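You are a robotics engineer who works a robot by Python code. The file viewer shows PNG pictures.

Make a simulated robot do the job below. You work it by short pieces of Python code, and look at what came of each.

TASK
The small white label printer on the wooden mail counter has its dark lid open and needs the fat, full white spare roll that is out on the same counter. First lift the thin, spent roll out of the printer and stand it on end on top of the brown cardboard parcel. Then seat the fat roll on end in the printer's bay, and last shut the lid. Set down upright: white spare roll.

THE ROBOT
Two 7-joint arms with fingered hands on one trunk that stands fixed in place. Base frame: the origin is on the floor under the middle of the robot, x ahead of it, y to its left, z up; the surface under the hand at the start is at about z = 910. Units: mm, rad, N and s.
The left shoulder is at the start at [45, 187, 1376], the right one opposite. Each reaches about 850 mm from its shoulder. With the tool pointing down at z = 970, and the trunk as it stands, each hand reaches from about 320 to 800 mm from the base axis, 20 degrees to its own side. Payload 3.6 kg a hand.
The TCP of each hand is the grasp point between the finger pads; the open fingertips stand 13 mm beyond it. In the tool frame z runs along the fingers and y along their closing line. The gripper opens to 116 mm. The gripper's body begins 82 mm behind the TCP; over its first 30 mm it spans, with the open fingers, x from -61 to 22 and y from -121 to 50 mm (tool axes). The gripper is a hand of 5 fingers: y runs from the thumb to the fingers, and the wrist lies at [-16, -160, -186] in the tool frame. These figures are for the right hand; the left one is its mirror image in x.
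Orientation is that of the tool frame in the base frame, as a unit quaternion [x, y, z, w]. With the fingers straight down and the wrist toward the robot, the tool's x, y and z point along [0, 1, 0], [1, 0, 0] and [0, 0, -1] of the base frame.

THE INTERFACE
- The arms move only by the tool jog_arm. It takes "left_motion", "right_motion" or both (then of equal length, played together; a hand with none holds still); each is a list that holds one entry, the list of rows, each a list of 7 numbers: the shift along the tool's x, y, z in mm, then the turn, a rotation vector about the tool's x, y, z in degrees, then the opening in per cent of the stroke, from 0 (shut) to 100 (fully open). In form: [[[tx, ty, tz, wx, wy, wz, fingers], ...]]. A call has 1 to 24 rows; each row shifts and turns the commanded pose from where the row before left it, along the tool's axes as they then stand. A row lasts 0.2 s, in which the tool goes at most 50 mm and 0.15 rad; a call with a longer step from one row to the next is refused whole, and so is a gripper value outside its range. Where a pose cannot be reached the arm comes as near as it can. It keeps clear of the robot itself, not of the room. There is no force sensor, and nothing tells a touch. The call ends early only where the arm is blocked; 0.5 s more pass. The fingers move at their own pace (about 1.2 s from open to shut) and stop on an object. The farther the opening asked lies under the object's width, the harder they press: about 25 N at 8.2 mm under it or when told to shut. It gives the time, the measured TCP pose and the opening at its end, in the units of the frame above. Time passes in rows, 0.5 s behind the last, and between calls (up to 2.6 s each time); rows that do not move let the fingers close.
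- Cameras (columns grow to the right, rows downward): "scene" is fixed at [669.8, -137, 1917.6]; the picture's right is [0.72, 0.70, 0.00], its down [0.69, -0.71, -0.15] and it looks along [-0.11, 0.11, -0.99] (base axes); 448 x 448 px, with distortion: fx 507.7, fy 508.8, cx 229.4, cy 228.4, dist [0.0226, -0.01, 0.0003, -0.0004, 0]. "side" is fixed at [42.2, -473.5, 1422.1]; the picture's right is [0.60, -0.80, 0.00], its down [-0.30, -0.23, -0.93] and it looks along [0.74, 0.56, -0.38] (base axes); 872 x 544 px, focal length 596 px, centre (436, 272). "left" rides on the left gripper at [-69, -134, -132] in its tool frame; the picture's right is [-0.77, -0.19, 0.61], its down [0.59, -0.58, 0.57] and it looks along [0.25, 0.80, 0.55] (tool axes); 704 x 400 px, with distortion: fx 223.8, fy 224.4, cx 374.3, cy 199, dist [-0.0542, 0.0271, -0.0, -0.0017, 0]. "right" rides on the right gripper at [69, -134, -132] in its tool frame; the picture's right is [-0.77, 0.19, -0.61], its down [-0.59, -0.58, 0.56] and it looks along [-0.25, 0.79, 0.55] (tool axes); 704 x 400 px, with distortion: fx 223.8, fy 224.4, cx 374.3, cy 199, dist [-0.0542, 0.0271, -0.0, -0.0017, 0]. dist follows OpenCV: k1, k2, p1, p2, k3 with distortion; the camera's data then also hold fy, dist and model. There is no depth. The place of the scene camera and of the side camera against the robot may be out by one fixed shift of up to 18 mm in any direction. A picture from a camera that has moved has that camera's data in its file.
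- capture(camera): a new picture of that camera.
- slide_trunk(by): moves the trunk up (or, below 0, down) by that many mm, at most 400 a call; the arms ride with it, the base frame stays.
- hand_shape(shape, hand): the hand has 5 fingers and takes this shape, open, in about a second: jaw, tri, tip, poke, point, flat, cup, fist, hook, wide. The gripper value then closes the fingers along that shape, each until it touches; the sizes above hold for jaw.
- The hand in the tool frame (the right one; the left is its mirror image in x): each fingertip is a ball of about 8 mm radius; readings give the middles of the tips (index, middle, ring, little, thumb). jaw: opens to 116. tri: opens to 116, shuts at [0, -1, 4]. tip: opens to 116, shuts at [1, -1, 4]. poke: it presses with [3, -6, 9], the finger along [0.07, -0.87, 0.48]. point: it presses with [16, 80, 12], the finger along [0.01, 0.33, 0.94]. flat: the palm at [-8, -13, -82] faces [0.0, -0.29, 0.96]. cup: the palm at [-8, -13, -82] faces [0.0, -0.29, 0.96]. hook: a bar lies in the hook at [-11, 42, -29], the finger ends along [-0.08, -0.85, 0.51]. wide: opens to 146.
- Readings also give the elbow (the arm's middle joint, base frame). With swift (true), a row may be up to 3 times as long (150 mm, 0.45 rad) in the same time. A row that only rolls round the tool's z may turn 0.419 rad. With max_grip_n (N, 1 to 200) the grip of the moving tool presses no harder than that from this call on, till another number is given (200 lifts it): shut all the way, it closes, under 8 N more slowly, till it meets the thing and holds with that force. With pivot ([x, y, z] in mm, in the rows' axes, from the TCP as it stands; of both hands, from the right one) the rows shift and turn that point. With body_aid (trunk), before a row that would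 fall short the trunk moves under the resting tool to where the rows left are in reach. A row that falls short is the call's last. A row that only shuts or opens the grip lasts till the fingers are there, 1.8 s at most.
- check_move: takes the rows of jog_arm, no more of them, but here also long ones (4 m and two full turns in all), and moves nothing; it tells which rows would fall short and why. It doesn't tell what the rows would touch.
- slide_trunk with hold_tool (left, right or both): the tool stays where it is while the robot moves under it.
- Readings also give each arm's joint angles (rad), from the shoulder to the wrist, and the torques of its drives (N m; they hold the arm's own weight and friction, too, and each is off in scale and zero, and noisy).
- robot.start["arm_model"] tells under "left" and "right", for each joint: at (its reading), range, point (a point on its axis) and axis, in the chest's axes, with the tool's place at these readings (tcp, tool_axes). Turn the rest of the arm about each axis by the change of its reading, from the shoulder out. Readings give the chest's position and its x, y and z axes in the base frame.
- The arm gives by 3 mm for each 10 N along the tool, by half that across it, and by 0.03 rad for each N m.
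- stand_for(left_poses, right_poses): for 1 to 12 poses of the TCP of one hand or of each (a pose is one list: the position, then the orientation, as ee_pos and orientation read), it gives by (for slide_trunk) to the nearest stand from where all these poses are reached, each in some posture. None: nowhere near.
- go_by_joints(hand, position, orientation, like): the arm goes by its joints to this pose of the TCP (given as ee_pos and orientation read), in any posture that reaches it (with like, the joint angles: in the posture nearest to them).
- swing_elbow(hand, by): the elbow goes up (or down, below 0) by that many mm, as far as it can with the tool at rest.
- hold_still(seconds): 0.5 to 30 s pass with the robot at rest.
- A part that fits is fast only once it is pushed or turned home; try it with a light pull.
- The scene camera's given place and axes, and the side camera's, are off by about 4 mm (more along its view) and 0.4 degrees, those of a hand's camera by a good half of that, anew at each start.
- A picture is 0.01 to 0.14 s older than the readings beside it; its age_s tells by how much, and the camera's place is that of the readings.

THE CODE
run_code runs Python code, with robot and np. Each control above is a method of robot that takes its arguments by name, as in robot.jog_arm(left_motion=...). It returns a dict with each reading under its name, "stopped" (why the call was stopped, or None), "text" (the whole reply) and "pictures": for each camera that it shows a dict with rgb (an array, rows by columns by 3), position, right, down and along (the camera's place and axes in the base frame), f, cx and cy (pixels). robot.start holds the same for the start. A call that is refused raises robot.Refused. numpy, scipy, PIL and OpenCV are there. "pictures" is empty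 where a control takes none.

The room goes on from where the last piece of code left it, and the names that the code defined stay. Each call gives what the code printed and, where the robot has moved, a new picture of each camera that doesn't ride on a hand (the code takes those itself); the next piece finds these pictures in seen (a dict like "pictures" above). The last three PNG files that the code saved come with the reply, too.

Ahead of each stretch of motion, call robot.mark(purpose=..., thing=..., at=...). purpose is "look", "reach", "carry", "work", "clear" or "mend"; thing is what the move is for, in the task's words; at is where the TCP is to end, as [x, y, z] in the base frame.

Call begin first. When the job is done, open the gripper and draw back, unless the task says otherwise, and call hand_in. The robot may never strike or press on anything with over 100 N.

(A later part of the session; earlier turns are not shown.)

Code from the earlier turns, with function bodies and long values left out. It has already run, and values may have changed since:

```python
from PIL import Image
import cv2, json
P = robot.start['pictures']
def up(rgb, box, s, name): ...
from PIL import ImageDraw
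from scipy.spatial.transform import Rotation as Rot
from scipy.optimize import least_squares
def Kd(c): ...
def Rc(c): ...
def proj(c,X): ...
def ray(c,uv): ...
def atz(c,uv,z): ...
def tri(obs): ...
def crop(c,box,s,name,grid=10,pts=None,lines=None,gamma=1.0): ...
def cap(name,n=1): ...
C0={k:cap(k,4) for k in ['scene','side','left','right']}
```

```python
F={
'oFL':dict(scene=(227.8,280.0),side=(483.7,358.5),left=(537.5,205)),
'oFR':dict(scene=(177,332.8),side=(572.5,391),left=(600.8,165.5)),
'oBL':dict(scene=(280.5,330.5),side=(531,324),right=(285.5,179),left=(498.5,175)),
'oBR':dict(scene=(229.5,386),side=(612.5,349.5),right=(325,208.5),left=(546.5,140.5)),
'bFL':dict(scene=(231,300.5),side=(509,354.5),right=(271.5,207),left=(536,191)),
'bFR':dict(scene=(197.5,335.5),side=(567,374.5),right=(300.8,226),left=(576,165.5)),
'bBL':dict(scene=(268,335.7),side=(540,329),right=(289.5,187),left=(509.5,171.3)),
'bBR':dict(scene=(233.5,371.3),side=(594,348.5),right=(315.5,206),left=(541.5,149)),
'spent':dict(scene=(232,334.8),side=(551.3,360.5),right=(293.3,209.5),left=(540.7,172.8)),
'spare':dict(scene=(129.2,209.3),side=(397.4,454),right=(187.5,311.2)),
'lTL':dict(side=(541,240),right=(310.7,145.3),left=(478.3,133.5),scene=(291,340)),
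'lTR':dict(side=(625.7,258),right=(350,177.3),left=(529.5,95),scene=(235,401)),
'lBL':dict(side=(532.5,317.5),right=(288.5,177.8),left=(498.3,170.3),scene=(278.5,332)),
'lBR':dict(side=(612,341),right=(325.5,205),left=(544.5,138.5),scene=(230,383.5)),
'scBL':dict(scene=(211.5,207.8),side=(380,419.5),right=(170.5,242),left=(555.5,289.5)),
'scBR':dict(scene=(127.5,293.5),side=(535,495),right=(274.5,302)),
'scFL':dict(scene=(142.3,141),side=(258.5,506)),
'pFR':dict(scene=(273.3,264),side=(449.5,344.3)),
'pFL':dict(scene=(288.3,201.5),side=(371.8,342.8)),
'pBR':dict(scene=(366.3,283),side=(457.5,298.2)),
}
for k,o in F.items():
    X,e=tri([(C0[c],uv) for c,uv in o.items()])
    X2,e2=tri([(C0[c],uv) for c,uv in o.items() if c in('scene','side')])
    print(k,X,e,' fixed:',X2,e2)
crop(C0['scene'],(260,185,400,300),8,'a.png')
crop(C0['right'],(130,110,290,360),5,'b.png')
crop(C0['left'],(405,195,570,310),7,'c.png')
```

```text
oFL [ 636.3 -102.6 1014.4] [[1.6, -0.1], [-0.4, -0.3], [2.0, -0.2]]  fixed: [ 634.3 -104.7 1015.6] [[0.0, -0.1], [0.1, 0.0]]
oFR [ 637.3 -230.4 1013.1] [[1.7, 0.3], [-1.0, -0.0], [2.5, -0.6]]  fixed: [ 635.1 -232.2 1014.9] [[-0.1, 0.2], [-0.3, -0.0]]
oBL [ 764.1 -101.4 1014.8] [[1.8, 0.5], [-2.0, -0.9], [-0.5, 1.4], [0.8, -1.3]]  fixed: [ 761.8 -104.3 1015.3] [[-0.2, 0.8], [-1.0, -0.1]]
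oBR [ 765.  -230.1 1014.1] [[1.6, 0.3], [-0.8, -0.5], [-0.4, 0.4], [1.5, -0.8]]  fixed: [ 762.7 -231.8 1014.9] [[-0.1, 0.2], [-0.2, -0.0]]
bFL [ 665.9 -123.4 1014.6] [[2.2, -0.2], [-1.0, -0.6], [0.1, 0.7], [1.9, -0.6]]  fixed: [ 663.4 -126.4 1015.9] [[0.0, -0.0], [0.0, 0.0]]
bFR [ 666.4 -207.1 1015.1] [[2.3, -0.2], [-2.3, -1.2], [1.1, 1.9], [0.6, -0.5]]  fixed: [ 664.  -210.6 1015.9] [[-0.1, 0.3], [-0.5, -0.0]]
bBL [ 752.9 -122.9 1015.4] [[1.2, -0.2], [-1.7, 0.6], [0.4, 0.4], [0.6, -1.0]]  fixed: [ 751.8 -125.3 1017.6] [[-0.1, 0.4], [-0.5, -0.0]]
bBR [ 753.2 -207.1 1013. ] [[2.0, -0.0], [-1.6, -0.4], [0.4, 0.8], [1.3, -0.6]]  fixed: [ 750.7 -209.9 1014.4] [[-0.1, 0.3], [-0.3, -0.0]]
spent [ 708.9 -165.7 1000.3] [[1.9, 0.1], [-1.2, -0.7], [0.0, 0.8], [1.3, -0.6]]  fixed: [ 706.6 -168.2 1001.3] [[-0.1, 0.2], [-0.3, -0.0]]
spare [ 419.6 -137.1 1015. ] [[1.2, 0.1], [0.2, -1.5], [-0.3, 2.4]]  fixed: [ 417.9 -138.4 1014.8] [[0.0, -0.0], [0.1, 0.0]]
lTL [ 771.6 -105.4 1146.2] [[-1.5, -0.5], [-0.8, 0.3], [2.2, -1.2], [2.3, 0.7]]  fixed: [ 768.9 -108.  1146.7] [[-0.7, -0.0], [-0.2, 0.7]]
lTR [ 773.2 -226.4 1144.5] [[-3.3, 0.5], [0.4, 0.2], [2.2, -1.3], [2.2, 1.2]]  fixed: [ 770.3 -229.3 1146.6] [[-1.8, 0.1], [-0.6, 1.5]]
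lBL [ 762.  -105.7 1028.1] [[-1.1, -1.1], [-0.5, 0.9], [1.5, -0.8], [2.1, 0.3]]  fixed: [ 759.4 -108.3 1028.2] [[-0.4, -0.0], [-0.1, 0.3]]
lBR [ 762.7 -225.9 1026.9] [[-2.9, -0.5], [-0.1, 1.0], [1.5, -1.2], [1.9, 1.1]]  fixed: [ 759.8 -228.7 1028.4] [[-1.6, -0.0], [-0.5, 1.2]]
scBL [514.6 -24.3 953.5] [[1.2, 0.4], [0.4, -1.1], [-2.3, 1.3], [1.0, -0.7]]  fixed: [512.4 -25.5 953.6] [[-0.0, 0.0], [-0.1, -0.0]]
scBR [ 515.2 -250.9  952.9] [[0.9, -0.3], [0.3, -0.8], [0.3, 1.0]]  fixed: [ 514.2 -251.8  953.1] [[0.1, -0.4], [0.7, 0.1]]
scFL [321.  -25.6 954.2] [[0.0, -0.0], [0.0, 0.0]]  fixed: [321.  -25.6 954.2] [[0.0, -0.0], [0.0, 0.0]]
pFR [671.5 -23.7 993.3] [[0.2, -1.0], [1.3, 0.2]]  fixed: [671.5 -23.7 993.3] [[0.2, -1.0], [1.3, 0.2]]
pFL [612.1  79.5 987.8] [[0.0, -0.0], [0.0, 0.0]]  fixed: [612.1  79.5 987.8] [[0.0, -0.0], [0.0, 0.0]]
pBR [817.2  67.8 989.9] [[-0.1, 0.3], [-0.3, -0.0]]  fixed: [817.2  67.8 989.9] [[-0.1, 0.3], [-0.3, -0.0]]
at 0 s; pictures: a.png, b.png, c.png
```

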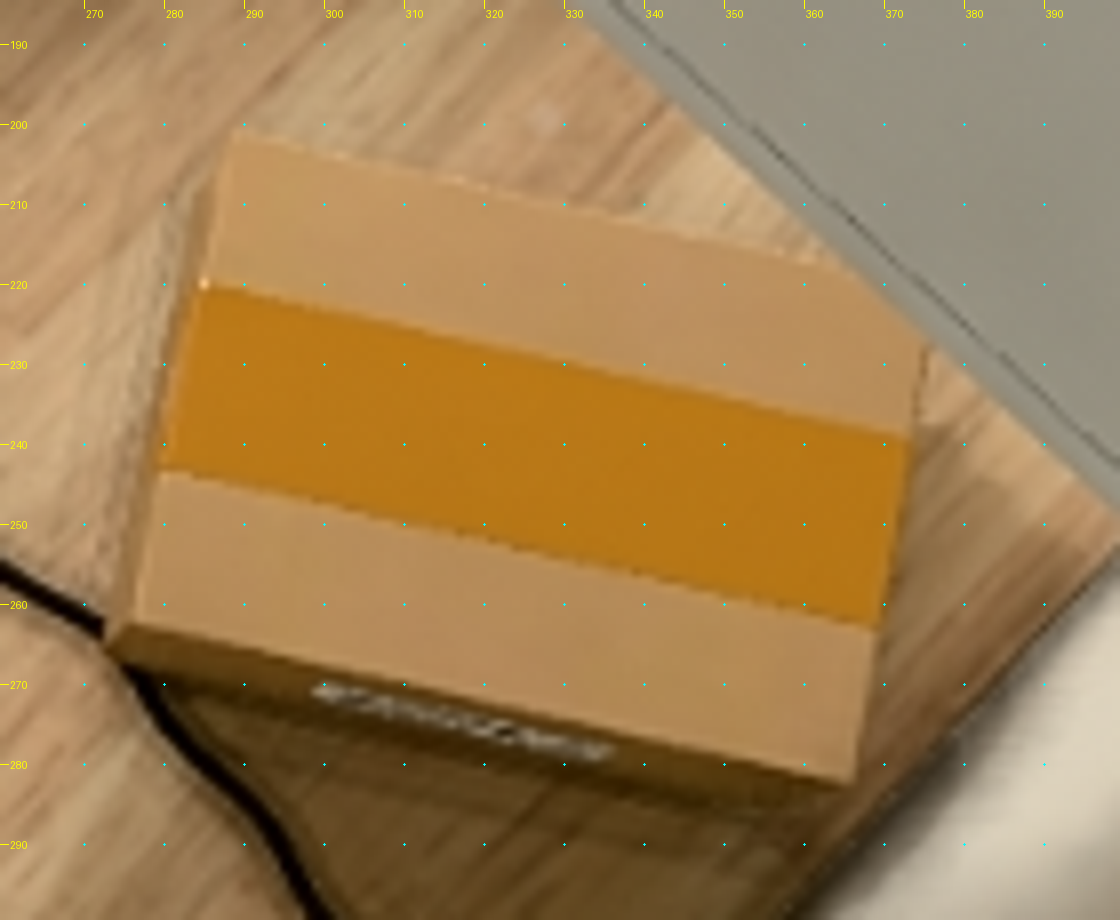

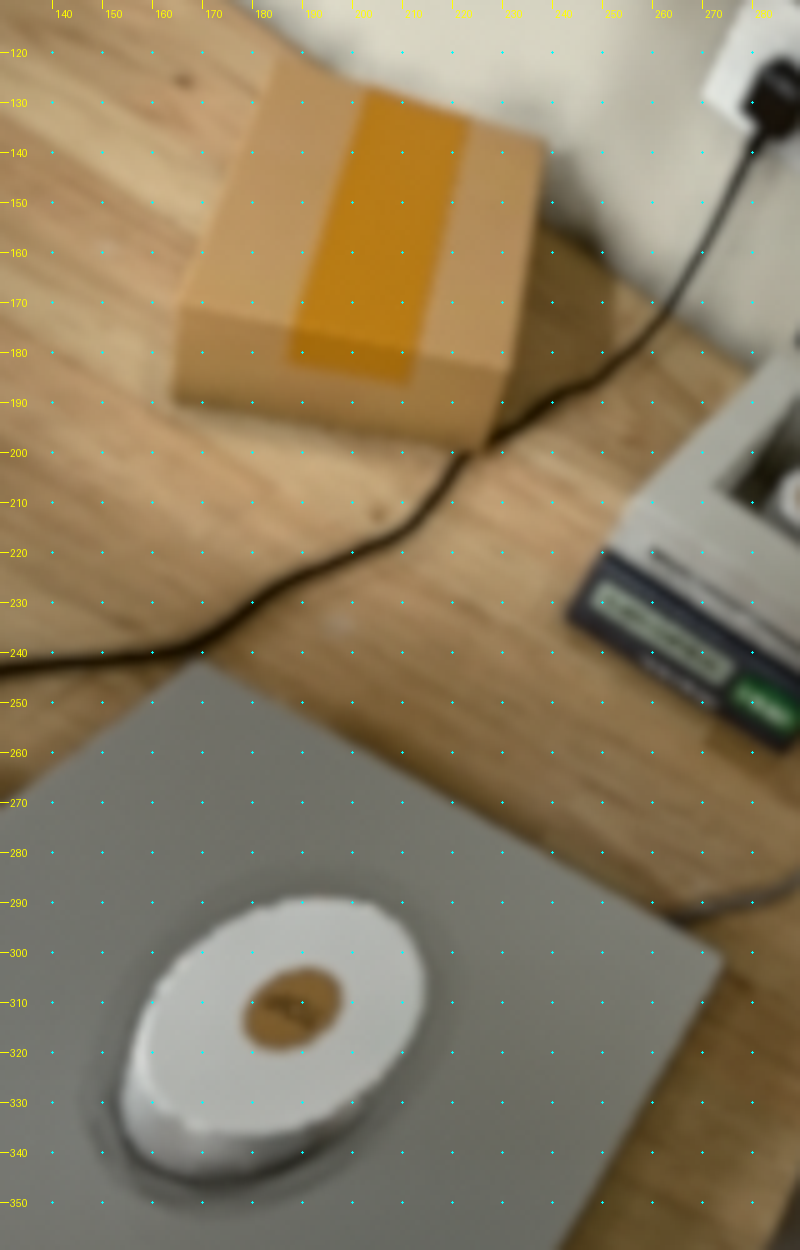

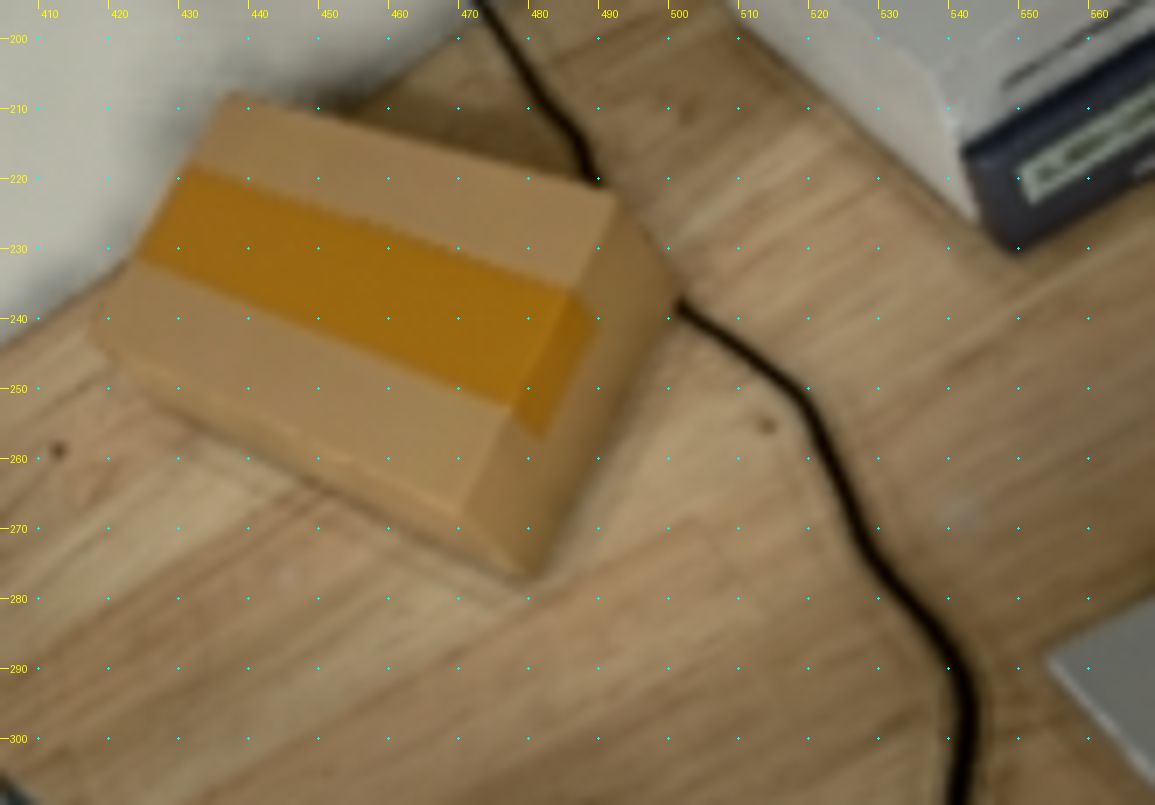

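```python
S=robot.start
def pose(r,h): return np.array(r[h+'_ee_pos'],float), Rot.from_quat(r[h+'_orientation']).as_matrix()
def tips(r,h):
    p,R=pose(r,h); return p+np.array(r[h+'_fingertips'])@R.T
tp=np.vstack([tips(S,'right'),tips(S,'left')])
print(tp); print(proj(C0['side'],tp)); print(proj(C0['scene'],tp))
crop(C0['side'],(410,0,630,210),5,'a.png',pts=tp,gamma=0.7)
crop(C0['side'],(180,0,350,140),6,'b.png',pts=tp,gamma=0.7)
crop(C0['scene'],(0,190,100,320),8,'c.png',pts=tp,gamma=0.7)
```

```text
[[ 512.4 -228.3 1320.3]
 [ 513.3 -247.3 1319.8]
 [ 513.2 -265.4 1325.6]
 [ 513.1 -280.9 1345.7]
 [ 380.1 -239.1 1321.2]
 [ 553.7   95.4 1328.1]
 [ 554.5  115.2 1328.6]
 [ 554.3  132.5 1333.7]
 [ 554.2  148.6 1354.2]
 [ 420.9  104.3 1330.1]]
[[537.1 155.6]
 [557.3 158.6]
 [577.4 154.3]
 [597.3 131.9]
 [460.7 185.3]
 [318.6 113.1]
 [308.1 111.3]
 [298.4 106.1]
 [288.4  88.5]
 [219.7 123.2]]
[[ 79.1 268.9]
 [ 67.7 281.2]
 [ 54.5 292.2]
 [ 38.  301.7]
 [ -3.8 197.8]
 [294.5 102. ]
 [306.1  91.1]
 [316.3  79.6]
 [328.5  62.5]
 [221.9  25.2]]
at 0 s; pictures: a.png, b.png, c.png
```

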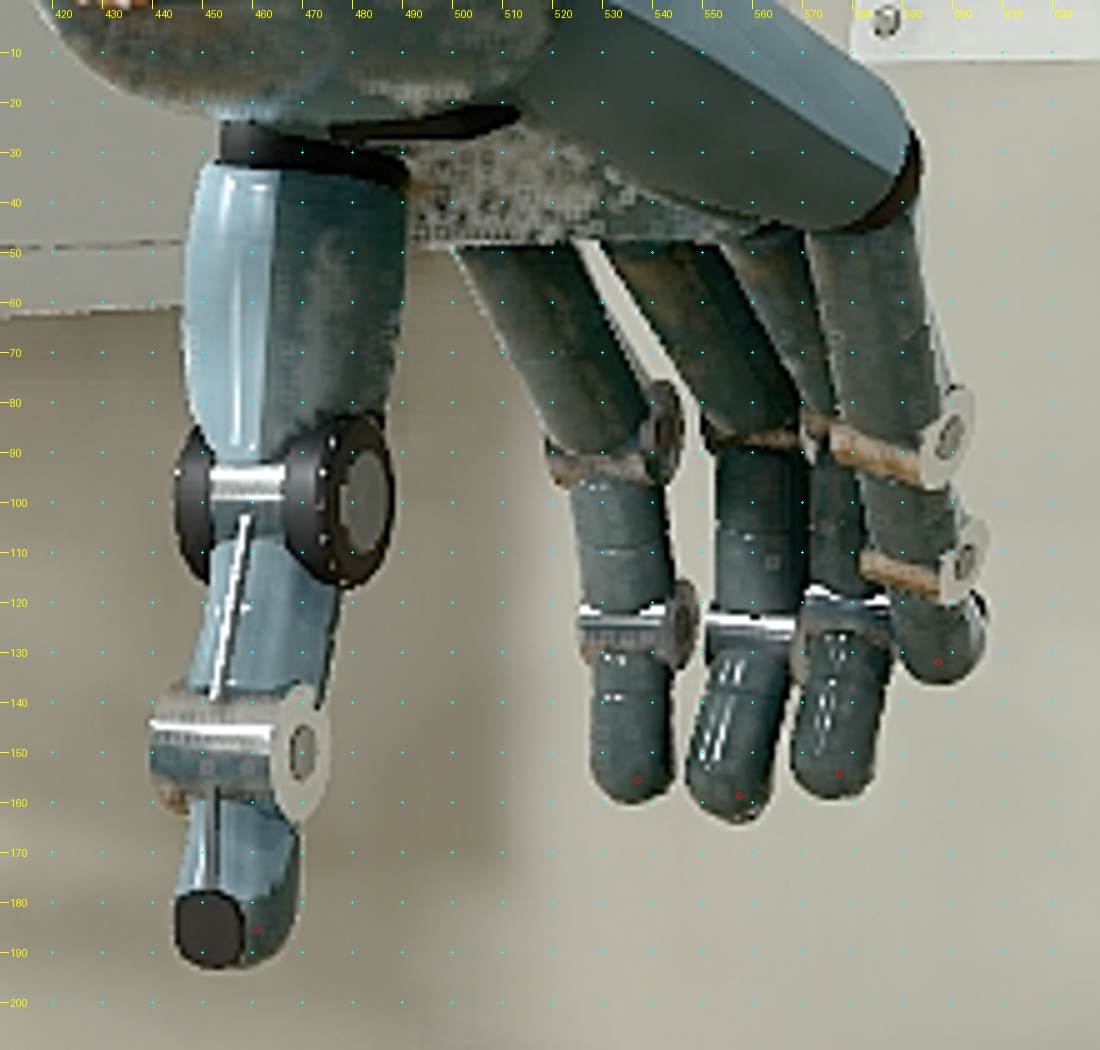

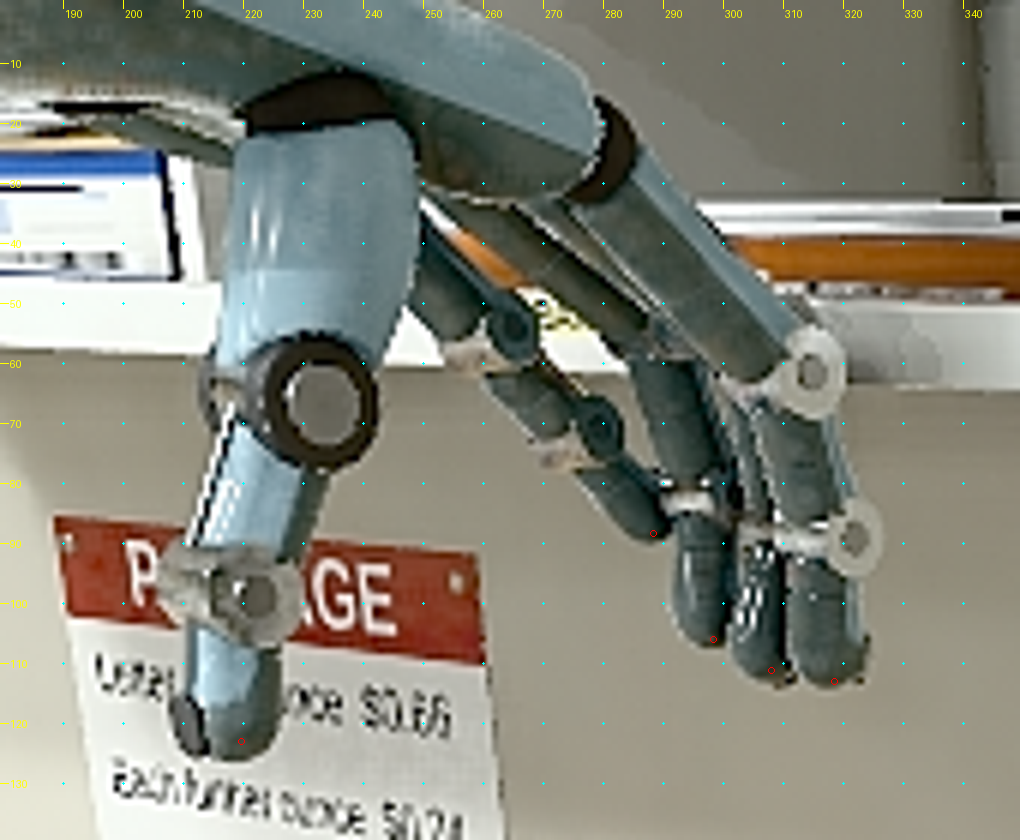

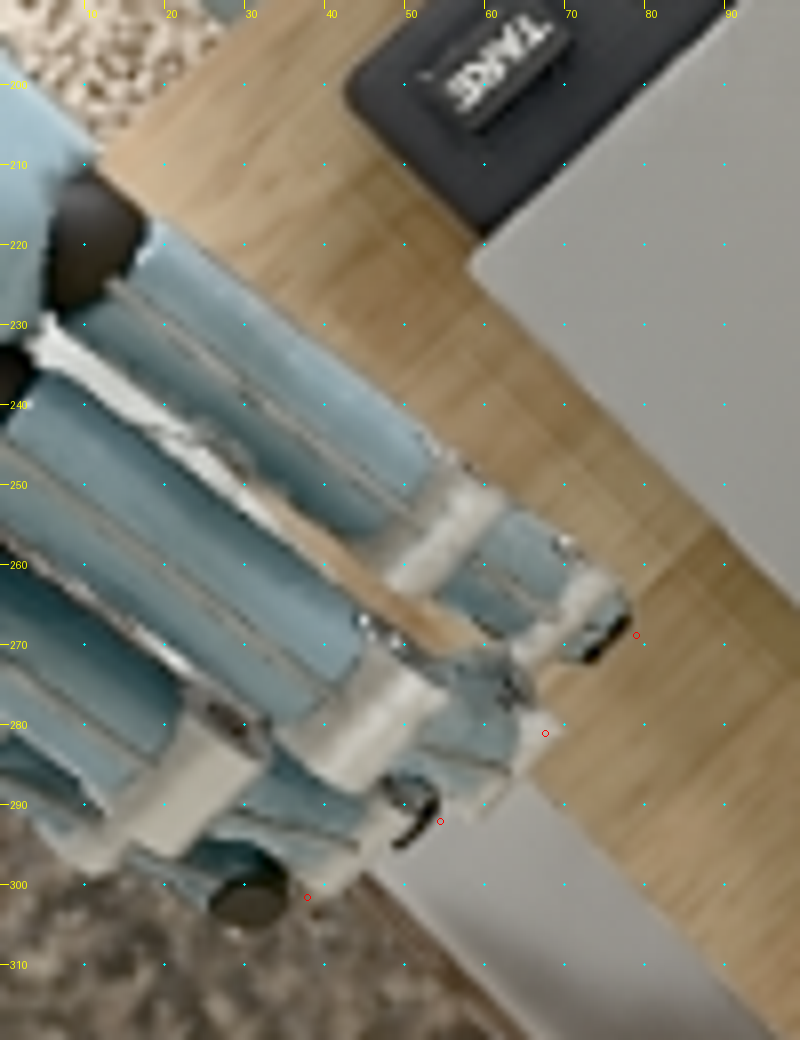

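```python
F.update({
'pFR':dict(scene=(276.2,262.2),side=(449.5,344.3),right=(231.3,183.5),left=(493,222.8)),
'pFL':dict(scene=(288.5,200.5),side=(371.8,342.8),right=(165.5,171),left=(470.3,268.5)),
'pBR':dict(scene=(366.3,282.3),side=(457.5,298.2),right=(239,137.5),left=(437.3,207.3)),
'pBL':dict(side=(390.3,297.3),right=(185,120.5),left=(417,242)),
'knot1':dict(side=(374.7,322),right=(166.3,125.7),left=(412.7,259)),
'knot2':dict(side=(424,401.7),right=(205.3,212.3),left=(514,255.3)),
'knot3':dict(side=(632.6,422.8),scene=(211.3,392),right=(318.5,235)),
})
known=[('side',tp[0],(536,151.5)),('side',tp[1],(555,155.5)),('side',tp[2],(576,151)),('side',tp[3],(597.5,127.5)),('side',tp[4],(457,181.5)),
('side',tp[5],(317,107.5)),('side',tp[6],(307,107.5)),('side',tp[7],(297,101.5)),('side',tp[9],(218.5,119)),
('scene',tp[0],(72,264.5)),('scene',tp[2],(47.5,288.5)),('scene',tp[3],(30.5,298))]
def adj(c,dp,dr):
    c2=dict(c); R=Rot.from_rotvec(dr).as_matrix()
    c2['position']=np.array(c['position'])+dp
    for k in('right','down','along'): c2[k]=R@np.array(c[k])
    return c2
names=list(F); cams=['scene','side','left','right']
def unpack(x):
    sh=x[:3]; cs={}
    for i,k in enumerate(cams):
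        d=x[3+6*i:9+6*i]; cs[k]=adj(C0[k],d[:3]+(sh if i<2 else 0),d[3:]*1e-3)
    return cs,x[27:].reshape(-1,3)
def res(x,usek=True):
    cs,X=unpack(x); r=[x[:3]/9]
    for i,k in enumerate(cams):
        d=x[3+6*i:9+6*i]; s=1 if i<2 else .55
        r+= [d[:3]/(2.8*s), d[3:]/(4.5*s)]
    for j,n in enumerate(names):
        for k,uv in F[n].items(): r.append((proj(cs[k],X[j])[0]-uv)/0.6)
    if usek:
        for k,Xk,uv in known: r.append((proj(cs[k],Xk)[0]-uv)/1.8)
    return np.concatenate(r)
X0=np.array([tri([(C0[c],uv) for c,uv in F[n].items()])[0] for n in names])
for usek in (False,True):
    sol=least_squares(res,np.r_[np.zeros(27),X0.ravel()],args=(usek,),loss='soft_l1')
    cs,X=unpack(sol.x); print(sol.cost, sol.x[:3]); print(sol.x[3:27].reshape(4,6))
    for n,x in zip(names,X): print(n,x, [ (proj(cs[k],x)[0]-uv).round(1).tolist() for k,uv in F[n].items()])
print([ (proj(cs[k],Xk)[0]-uv).round(1).tolist() for k,Xk,uv in known])
CAL=sol.x.copy(); PT=dict(zip(names,X))
```

```text
29.969562700695697 [ 6.1  4.4 -4.3]
[[ 0.5 -0.1  0.5 -0.9  2.3 -0.7]
 [-0.   0.5 -0.9 -1.5 -2.7  2.4]
 [ 0.3 -0.5 -0.   1.  -1.1 -1.6]
 [-0.4  0.4  0.1 -0.5  1.4  1.5]]
oFL [ 638.9 -100.6 1013. ] [[0.2, -0.3], [0.5, -0.1], [0.2, 0.3]]
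oFR [ 639.4 -228.  1012.8] [[0.0, -0.1], [0.1, -0.0], [0.0, 0.1]]
oBL [ 766.1 -100.1 1012.8] [[0.1, 0.4], [-0.5, -0.1], [-0.2, 1.0], [0.0, -0.5]]
oBR [ 766.4 -227.8 1013.3] [[-0.1, -0.2], [0.5, -0.0], [-0.5, -0.3], [-0.1, 0.1]]
bFL [ 668.1 -121.7 1012.9] [[0.5, -0.5], [0.1, 0.0], [0.3, -0.1], [0.5, 0.1]]
bFR [ 668.  -206.5 1013.8] [[-0.1, -0.1], [-0.1, -0.0], [1.5, 1.4], [-0.5, 0.0]]
bBL [ 755.4 -121.3 1014.4] [[-0.2, -0.2], [-0.2, 0.6], [0.8, -0.3], [-0.6, -0.5]]
bBR [ 754.8 -205.4 1012.3] [[0.2, -0.2], [0.1, 0.0], [0.5, 0.1], [0.0, 0.1]]
spent [ 710.8 -164.   999. ] [[0.1, -0.1], [0.1, -0.0], [0.1, 0.1], [0.0, 0.1]]
spare [ 422.3 -134.7 1012. ] [[-0.1, -0.2], [-0.2, 0.1], [0.3, -0.2]]
lTL [ 773.5 -103.6 1144.2] [[0.0, -0.4], [-0.8, 0.0], [1.1, 0.1], [0.2, 0.2]]
lTR [ 774.8 -224.3 1143.7] [[-1.4, 0.2], [0.2, -0.5], [0.5, -0.0], [-0.0, 0.7]]
lBL [ 764.  -104.  1026.2] [[0.2, -0.4], [-0.4, 0.4], [0.5, 0.2], [0.4, 0.0]]
lBR [ 764.4 -224.1 1026. ] [[-1.1, 0.0], [-0.2, 0.3], [0.1, -0.4], [0.0, 0.9]]
scBL [516.7 -22.7 951.2] [[-0.4, 0.1], [0.3, 0.0], [-1.3, 0.2], [-0.4, -0.4]]
scBR [ 517.7 -247.7  951.8] [[-0.2, -0.9], [0.4, 0.1], [-0.1, -1.0]]
scFL [326.  -22.5 951. ] [[-0.0, 0.3], [-0.2, -0.0]]
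pFR [678.2 -15.5 988.1] [[-0.1, -0.2], [0.2, 0.2], [0.0, -0.3], [-0.2, -0.1]]
pFL [616.   83.4 984.3] [[-0.3, 0.5], [-0.1, 0.3], [-0.4, -0.7], [-0.0, -0.6]]
pBR [820.4  71.5 987.5] [[-0.2, 0.2], [-0.1, 0.0], [0.1, 0.0], [-0.5, 0.1]]
pBL [757.1 170.3 985. ] [[0.2, -0.3], [0.1, 0.3], [-0.2, 0.6]]
knot1 [771.8 224.4 913.9] [[0.1, -0.1], [-0.0, 0.1], [-0.1, 0.2]]
knot2 [624.8  -9.4 914.6] [[0.2, -0.1], [-0.2, 0.2], [-0.1, 0.1]]
knot3 [ 759.7 -270.   915.1] [[-0.2, 0.1], [0.1, -0.0], [0.8, 0.0]]
33.68521982324306 [ 7.3  1.  -2.4]
[[ 2.   1.1  1.2  0.1  1.3 -0.4]
 [-1.2 -0.9 -1.5 -2.3 -0.4  4. ]
 [ 0.7 -0.5 -0.   0.8 -1.6 -1. ]
 [ 0.1 -0.5  0.1 -1.8  1.2  1.5]]
oFL [ 642.2 -101.7 1009.3] [[0.2, -0.3], [0.4, -0.1], [0.2, 0.3]]
oFR [ 642.7 -230.1 1009.3] [[-0.0, -0.0], [0.0, 0.0], [-0.0, 0.0]]
oBL [ 770.4 -101.1 1009. ] [[0.1, 0.4], [-0.5, -0.1], [-0.2, 1.1], [0.0, -0.5]]
oBR [ 770.7 -229.8 1009.7] [[-0.1, -0.2], [0.5, -0.1], [-0.5, -0.3], [-0.1, 0.2]]
bFL [ 671.6 -123.  1009.3] [[0.5, -0.5], [0.1, 0.0], [0.4, -0.1], [0.4, 0.1]]
bFR [ 671.6 -208.4 1010.2] [[-0.1, -0.1], [-0.2, -0.0], [1.5, 1.4], [-0.6, -0.0]]
bBL [ 759.6 -122.5 1010.7] [[-0.2, -0.2], [-0.2, 0.6], [0.8, -0.3], [-0.6, -0.5]]
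bBR [ 759.  -207.3 1008.6] [[0.1, -0.2], [0.0, 0.0], [0.5, 0.1], [0.0, 0.1]]
spent [ 714.7 -165.6  995.2] [[0.1, -0.1], [0.0, -0.0], [0.2, 0.1], [0.0, 0.1]]
spare [ 424.  -136.1 1008.5] [[-0.2, -0.2], [-0.4, 0.2], [0.6, -0.3]]
lTL [ 777.6 -104.8 1141.6] [[0.0, -0.4], [-0.8, 0.1], [1.2, 0.1], [0.2, 0.2]]
lTR [ 778.9 -226.2 1141.2] [[-1.5, 0.1], [0.2, -0.4], [0.5, -0.0], [0.0, 0.7]]
lBL [ 768.2 -105.  1022.5] [[0.2, -0.4], [-0.4, 0.5], [0.6, 0.2], [0.4, 0.0]]
lBR [ 768.6 -226.1 1022.5] [[-1.1, 0.0], [-0.2, 0.3], [0.1, -0.4], [0.0, 0.9]]
scBL [518.9 -23.3 947. ] [[-0.5, 0.1], [0.3, 0.0], [-1.2, 0.2], [-0.4, -0.5]]
scBR [ 520.5 -250.   947.6] [[-0.2, -0.8], [0.2, 0.2], [-0.0, -1.2]]
scFL [327.  -22.9 946.8] [[-0.0, 0.2], [-0.1, -0.0]]
pFR [681.7 -15.9 984. ] [[-0.1, -0.3], [0.2, 0.2], [0.0, -0.2], [-0.1, -0.1]]
pFL [619.   83.9 980.2] [[-0.3, 0.4], [-0.1, 0.3], [-0.4, -0.7], [-0.0, -0.6]]
pBR [825.   72.  983.2] [[-0.2, 0.2], [0.0, -0.0], [0.0, 0.0], [-0.4, 0.2]]
pBL [761.4 171.8 980.5] [[0.3, -0.3], [-0.0, 0.3], [-0.2, 0.6]]
knot1 [776.3 226.5 908.5] [[0.3, -0.1], [-0.2, 0.1], [-0.0, 0.2]]
knot2 [627.9  -9.7 909.9] [[0.2, -0.1], [-0.2, 0.2], [-0.1, 0.1]]
knot3 [ 764.1 -272.4  910.5] [[-0.3, 0.1], [0.0, 0.1], [0.7, 0.0]]
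[[0.3, 0.4], [1.7, -0.6], [1.1, -0.5], [-0.3, 0.2], [0.9, -0.6], [-0.0, 1.8], [-0.5, 0.0], [-0.2, 0.8], [-1.8, -0.2], [0.5, 0.6], [0.3, -0.2], [0.5, -0.3]]
at 0 s; pictures: none, as the robot has not moved
```

```python
CS,_=unpack(CAL)
def fixcam(c,name):
    i=cams.index(name); d=CAL[3+6*i:9+6*i]
    return adj(c,d[:3]+(CAL[:3] if i<2 else 0),d[3:]*1e-3)
def circ(c,r,n=40):
    a=np.linspace(0,2*np.pi,n); return np.array(c)+r*np.stack([np.cos(a),np.sin(a),0*a],1)
sc,sd=CS['scene'],CS['side']
print('spent dia',np.linalg.norm(atz(sc,(220.7,334.8),995)-atz(sc,(243.3,334.8),995)), np.linalg.norm(atz(sd,(536.7,360.5),995)-atz(sd,(565.7,361.5),995)))
print('spare dia',np.linalg.norm(atz(sc,(111.3,209.3),1008.5)-atz(sc,(147.7,209.3),1008.5)), np.linalg.norm(atz(sd,(365.3,455),1008.5)-atz(sd,(428.7,454),1008.5)))
for z in (1009.5,950,935,920):
    print(z,[atz(sc,uv,z)[:2] for uv in [(263,332.5),(232.3,365.3),(200.3,333.3)]])
print('wall',atz(sc,(304,357),910),atz(sc,(255,414),910),atz(sc,(398,254),910))
print('shelf corner',tri([(sd,(361,65)),(CS['left'],(386,121))]), 'top', atz(sc,(276,130),1700))
print('tab',tri([(sd,(566,232.5)),(CS['left'],(488.5,115.5)),(CS['right'],(327,149))]),tri([(sd,(598.5,238.5)),(CS['left'],(510.5,100.5)),(CS['right'],(343,161.5))]))
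print([atz(sc,uv,1157) for uv in [(275.5,359),(280.5,364),(257,389.7),(252,384)]],[atz(sc,uv,1141) for uv in [(291,340),(295,344),(238.5,404.5),(235,401)]])
def Rt(yaw,pitch=0,roll=0):
    # fingers down; yaw: heading of tool y (deg, + left); pitch about tool x; roll about tool y
    R0=np.array([[0,1,0],[1,0,0],[0,0,-1.]]).T
    return Rot.from_euler('z',yaw,degrees=True).as_matrix()@R0@Rot.from_euler('y',roll,degrees=True).as_matrix()@Rot.from_euler('x',pitch,degrees=True).as_matrix()
def P7(p,R): return list(map(float,p))+Rot.from_matrix(R).as_quat().tolist()
for yaw in (-45,45):
    print(yaw, robot.stand_for(right_poses=[P7((715,-165,985),Rt(yaw)),P7((715,-165,1090),Rt(yaw)),P7((424,-136,1000),Rt(yaw)),P7((705,65,1035),Rt(0)),P7((770,-165,1160),Rt(0))]))
crop(sd,(350,420,450,535),8,'a.png',lines=[circ(PT['spare'],32),circ(PT['spare']-[0,0,61],32)])
crop(sd,(150,0,620,330),2.5,'b.png',grid=20)
```

```text
spent dia 40.15729658110036 39.65504359146772
spare dia 66.09343251647859 65.90820928667922
1009.5 [array([ 750.2, -124.6]), array([ 750.5, -201.9]), array([ 672.6, -202.3])]
950 [array([ 754.8, -124. ]), array([ 755.2, -206.3]), array([ 672.2, -206.7])]
935 [array([ 756. , -123.8]), array([ 756.3, -207.4]), array([ 672.1, -207.8])]
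920 [array([ 757.2, -123.6]), array([ 757.5, -208.5]), array([ 672. , -208.9])]
wall [ 846.3 -101.6  910. ] [ 851.2 -242.9  910. ] [844.1 174.2 910. ]
shelf corner (array([ 572.2,   35.2, 1381.3]), [[0.4, -0.9], [0.4, 1.1]]) top [ 639.3  -64.8 1700. ]
tab (array([ 785.4, -139.7, 1158.4]), [[1.0, -0.7], [0.3, 0.4], [-0.5, -0.2]]) (array([ 780.8, -188.1, 1160.3]), [[0.3, -0.3], [-0.2, -0.5], [-0.6, 0.4]])
[array([ 777.6, -140.8, 1157. ]), array([ 787.6, -140.8, 1157. ]), array([ 788. , -190.4, 1157. ]), array([ 777.4, -189.8, 1157. ])] [array([ 777.3, -104.8, 1141. ]), array([ 785.5, -104.9, 1141. ]), array([ 785.3, -225.5, 1141. ]), array([ 778.2, -225.6, 1141. ])]
-45 {'stopped': None, 'text': 'by: None', 'by': None, 'pictures': {}}
45 {'stopped': None, 'text': 'by: None', 'by': None, 'pictures': {}}
at 0 s; pictures: scene, side, a.png, b.png
```

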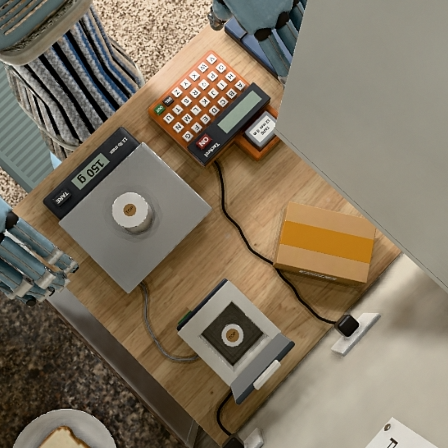

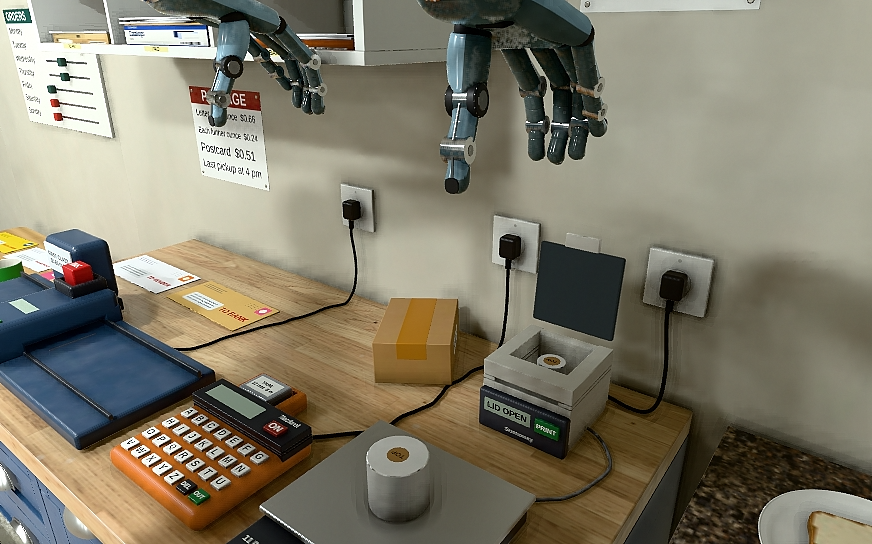

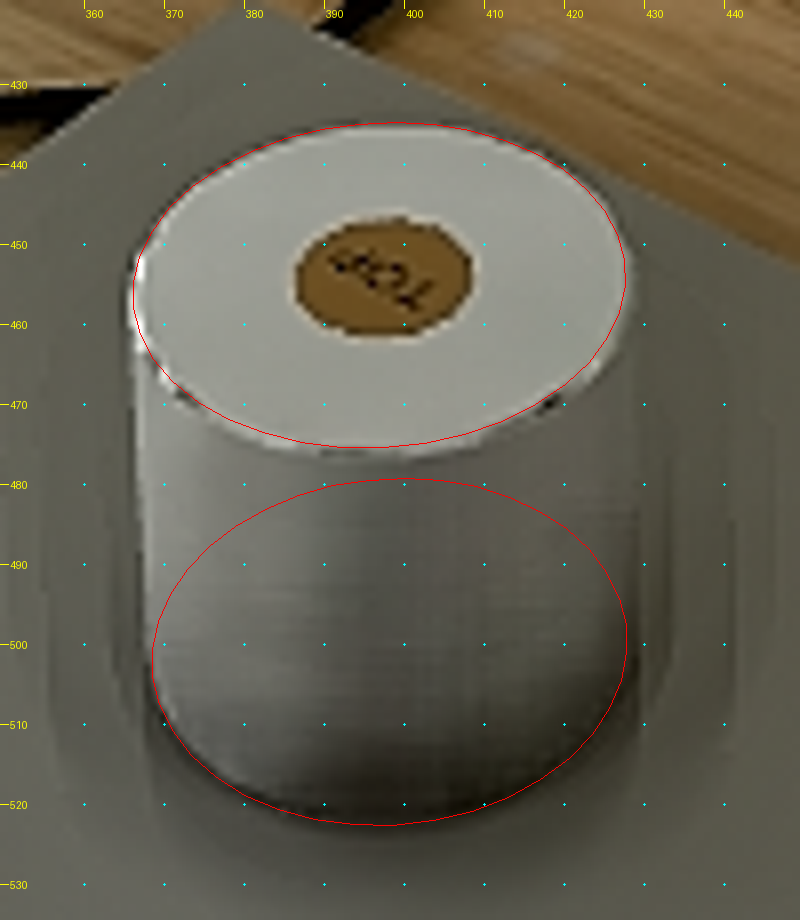

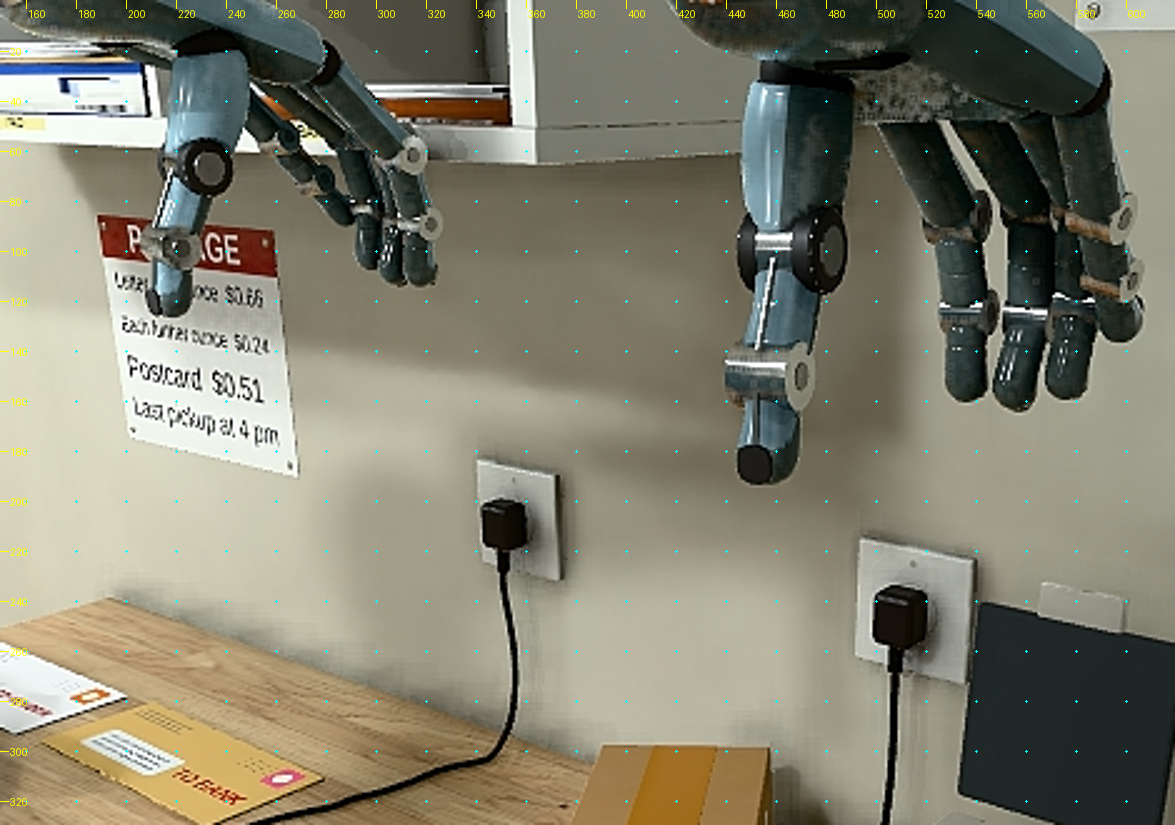

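```python
def sf(h,poses):
    r=robot.stand_for(**{h+'_poses':[P7(p,R) for p,R in poses]}); return r['by']
for h in('right','left'):
  for nm,p in [('bay',(715,-165,990)),('above',(715,-165,1090)),('spare',(424,-136,1000)),('parcel',(690,55,1035)),('lid',(770,-165,1160))]:
    print(h,nm,[(yaw,sf(h,[(p,Rt(yaw))])) for yaw in(-90,-45,-20,0,20,45,90)])
```

```text
right bay [(-90, None), (-45, -300.0), (-20, -300.0), (0, -300.0), (20, -300.0), (45, -300.0), (90, None)]
right above [(-90, None), (-45, -200.0), (-20, -200.0), (0, -200.0), (20, -200.0), (45, None), (90, None)]
right spare [(-90, 0.0), (-45, 0.0), (-20, 0.0), (0, 0.0), (20, 0.0), (45, 0.0), (90, 0.0)]
right parcel [(-90, None), (-45, None), (-20, -300.0), (0, -200.0), (20, -200.0), (45, -300.0), (90, None)]
right lid [(-90, None), (-45, None), (-20, None), (0, None), (20, None), (45, None), (90, None)]
left bay [(-90, None), (-45, -300.0), (-20, -300.0), (0, -300.0), (20, None), (45, None), (90, None)]
left above [(-90, None), (-45, None), (-20, None), (0, None), (20, None), (45, None), (90, None)]
left spare [(-90, 0.0), (-45, 0.0), (-20, 0.0), (0, 0.0), (20, 0.0), (45, -100.0), (90, None)]
left parcel [(-90, None), (-45, -300.0), (-20, -200.0), (0, -200.0), (20, -300.0), (45, -300.0), (90, None)]
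left lid [(-90, None), (-45, None), (-20, None), (0, None), (20, None), (45, None), (90, None)]
at 0 s; pictures: scene, side
```

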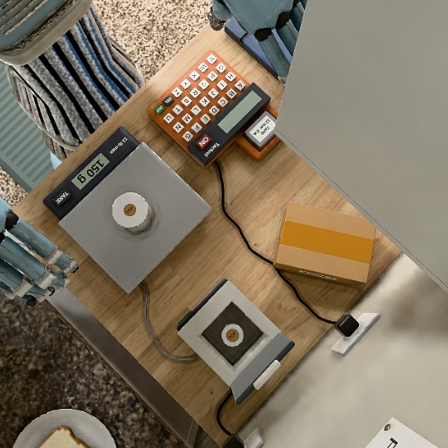

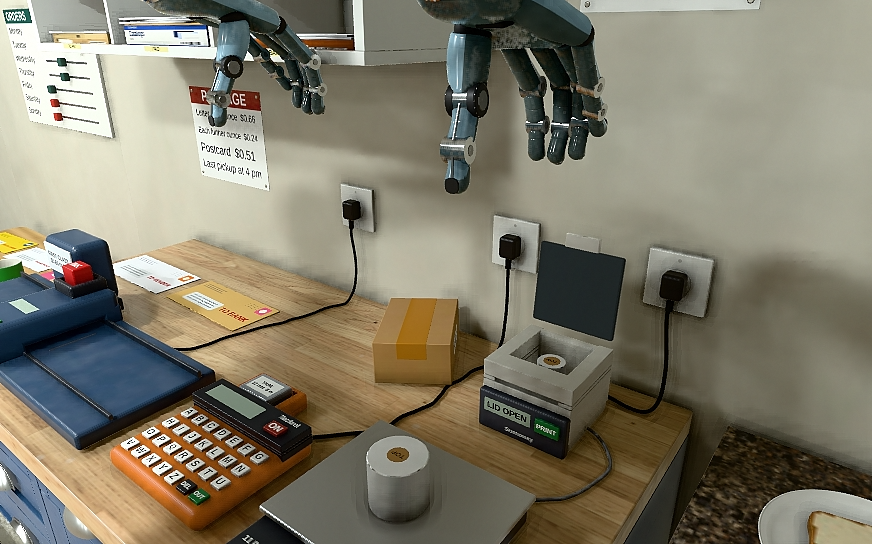

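```python
AM=S['arm_model']
def fk(h,q):
    m=AM[h]; R=np.eye(3); t=np.zeros(3); pts=[]
    for i in range(7):
        a=np.array(m['axis'][i]); a/=np.linalg.norm(a); p=np.array(m['point'][i])
        pts.append(R@p+t)
        Ri=Rot.from_rotvec(a*(q[i]-m['at'][i])).as_matrix()
        t=R@(p-Ri@p)+t; R=R@Ri
    return R@np.array(m['tcp'])+t, R@np.array(m['tool_axes']).T, np.array(pts)
def row(p0,R0,p1,R1,g):
    return [*map(float,R0.T@(np.array(p1)-p0)),*map(float,np.degrees(Rot.from_matrix(R0.T@R1).as_rotvec())),float(g)]
p0,R0=pose(S,'right')
for p,R in [((770,-165,1160),Rt(0)),((790,-165,1160),Rt(0,-30)),((790,-165,1160),Rt(0,30)),((715,-165,1090),Rt(-45)),((715,-165,1090),Rt(45)),((715,-165,990),Rt(-45))]:
    r=robot.check_move(right_motion=[[row(p0,R0,p,R,100)]]); print(p,R[:,2].round(2),r['text'])
```

```text
(770, -165, 1160) [ 0.  0. -1.] right hand would fall short: row 1 (row 1: joint 1, 2 at its end (1 is at the shoulder); short by 187.0 mm and 0.0 rad; another posture of the arm reaches the last pose; with body_aid the robot looks for a place from which the rows are in reach)
right fingertips at the last pose, as now bent (base frame): [[833.0, -156.0, 1156.0], [833.0, -175.0, 1156.0], [833.0, -193.0, 1161.0], [833.0, -209.0, 1181.0], [700.0, -165.0, 1156.0]]
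(790, -165, 1160) [ 0.5  0.  -0.9] right hand would fall short: row 1 (row 1: joint 1, 2 at its end (1 is at the shoulder); short by 188.0 mm and 0.244 rad; another posture of the arm reaches the last pose; with body_aid the robot looks for a place from which the rows are in reach)
right fingertips at the last pose, as now bent (base frame): [[847.0, -156.0, 1189.0], [847.0, -175.0, 1189.0], [844.0, -193.0, 1194.0], [834.0, -209.0, 1211.0], [731.0, -165.0, 1123.0]]
(790, -165, 1160) [-0.5  0.  -0.9] right hand would fall short: row 1 (row 1: joint 1, 2 at its end (1 is at the shoulder); short by 237.0 mm and 0.314 rad; no clear posture reaches the last pose from here; with body_aid the robot looks for a place from which the rows are in reach)
right fingertips at the last pose, as now bent (base frame): [[842.0, -156.0, 1123.0], [842.0, -175.0, 1123.0], [845.0, -193.0, 1128.0], [855.0, -209.0, 1145.0], [727.0, -165.0, 1190.0]]
(715, -165, 1090) [ 0.  0. -1.] right hand would fall short: row 1 (row 1: joint 1, 2 at its end (1 is at the shoulder); short by 215.0 mm and 0.471 rad; another posture of the arm reaches the last pose; with body_aid the robot looks for a place from which the rows are in reach)
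right fingertips at the last pose, as now bent (base frame): [[766.0, -205.0, 1085.0], [752.0, -219.0, 1085.0], [739.0, -231.0, 1090.0], [728.0, -243.0, 1110.0], [665.0, -118.0, 1086.0]]
(715, -165, 1090) [ 0.  0. -1.] right hand would fall short: row 1 (row 1: joint 1, 2 at its end (1 is at the shoulder); short by 160.0 mm and 0.349 rad; another posture of the arm reaches the last pose; with body_aid the robot looks for a place from which the rows are in reach)
right fingertips at the last pose, as now bent (base frame): [[753.0, -112.0, 1085.0], [766.0, -125.0, 1085.0], [779.0, -138.0, 1090.0], [790.0, -149.0, 1111.0], [665.0, -212.0, 1086.0]]
(715, -165, 990) [ 0.  0. -1.] right hand would fall short: row 1 (row 1: joint 1, 2 at its end (1 is at the shoulder); short by 272.0 mm and 0.489 rad; another posture of the arm reaches the last pose; with body_aid the robot looks for a place from which the rows are in reach)
right fingertips at the last pose, as now bent (base frame): [[766.0, -205.0, 985.0], [752.0, -219.0, 985.0], [740.0, -231.0, 990.0], [728.0, -243.0, 1010.0], [665.0, -118.0, 986.0]]
at 0 s; pictures: scene, side
```

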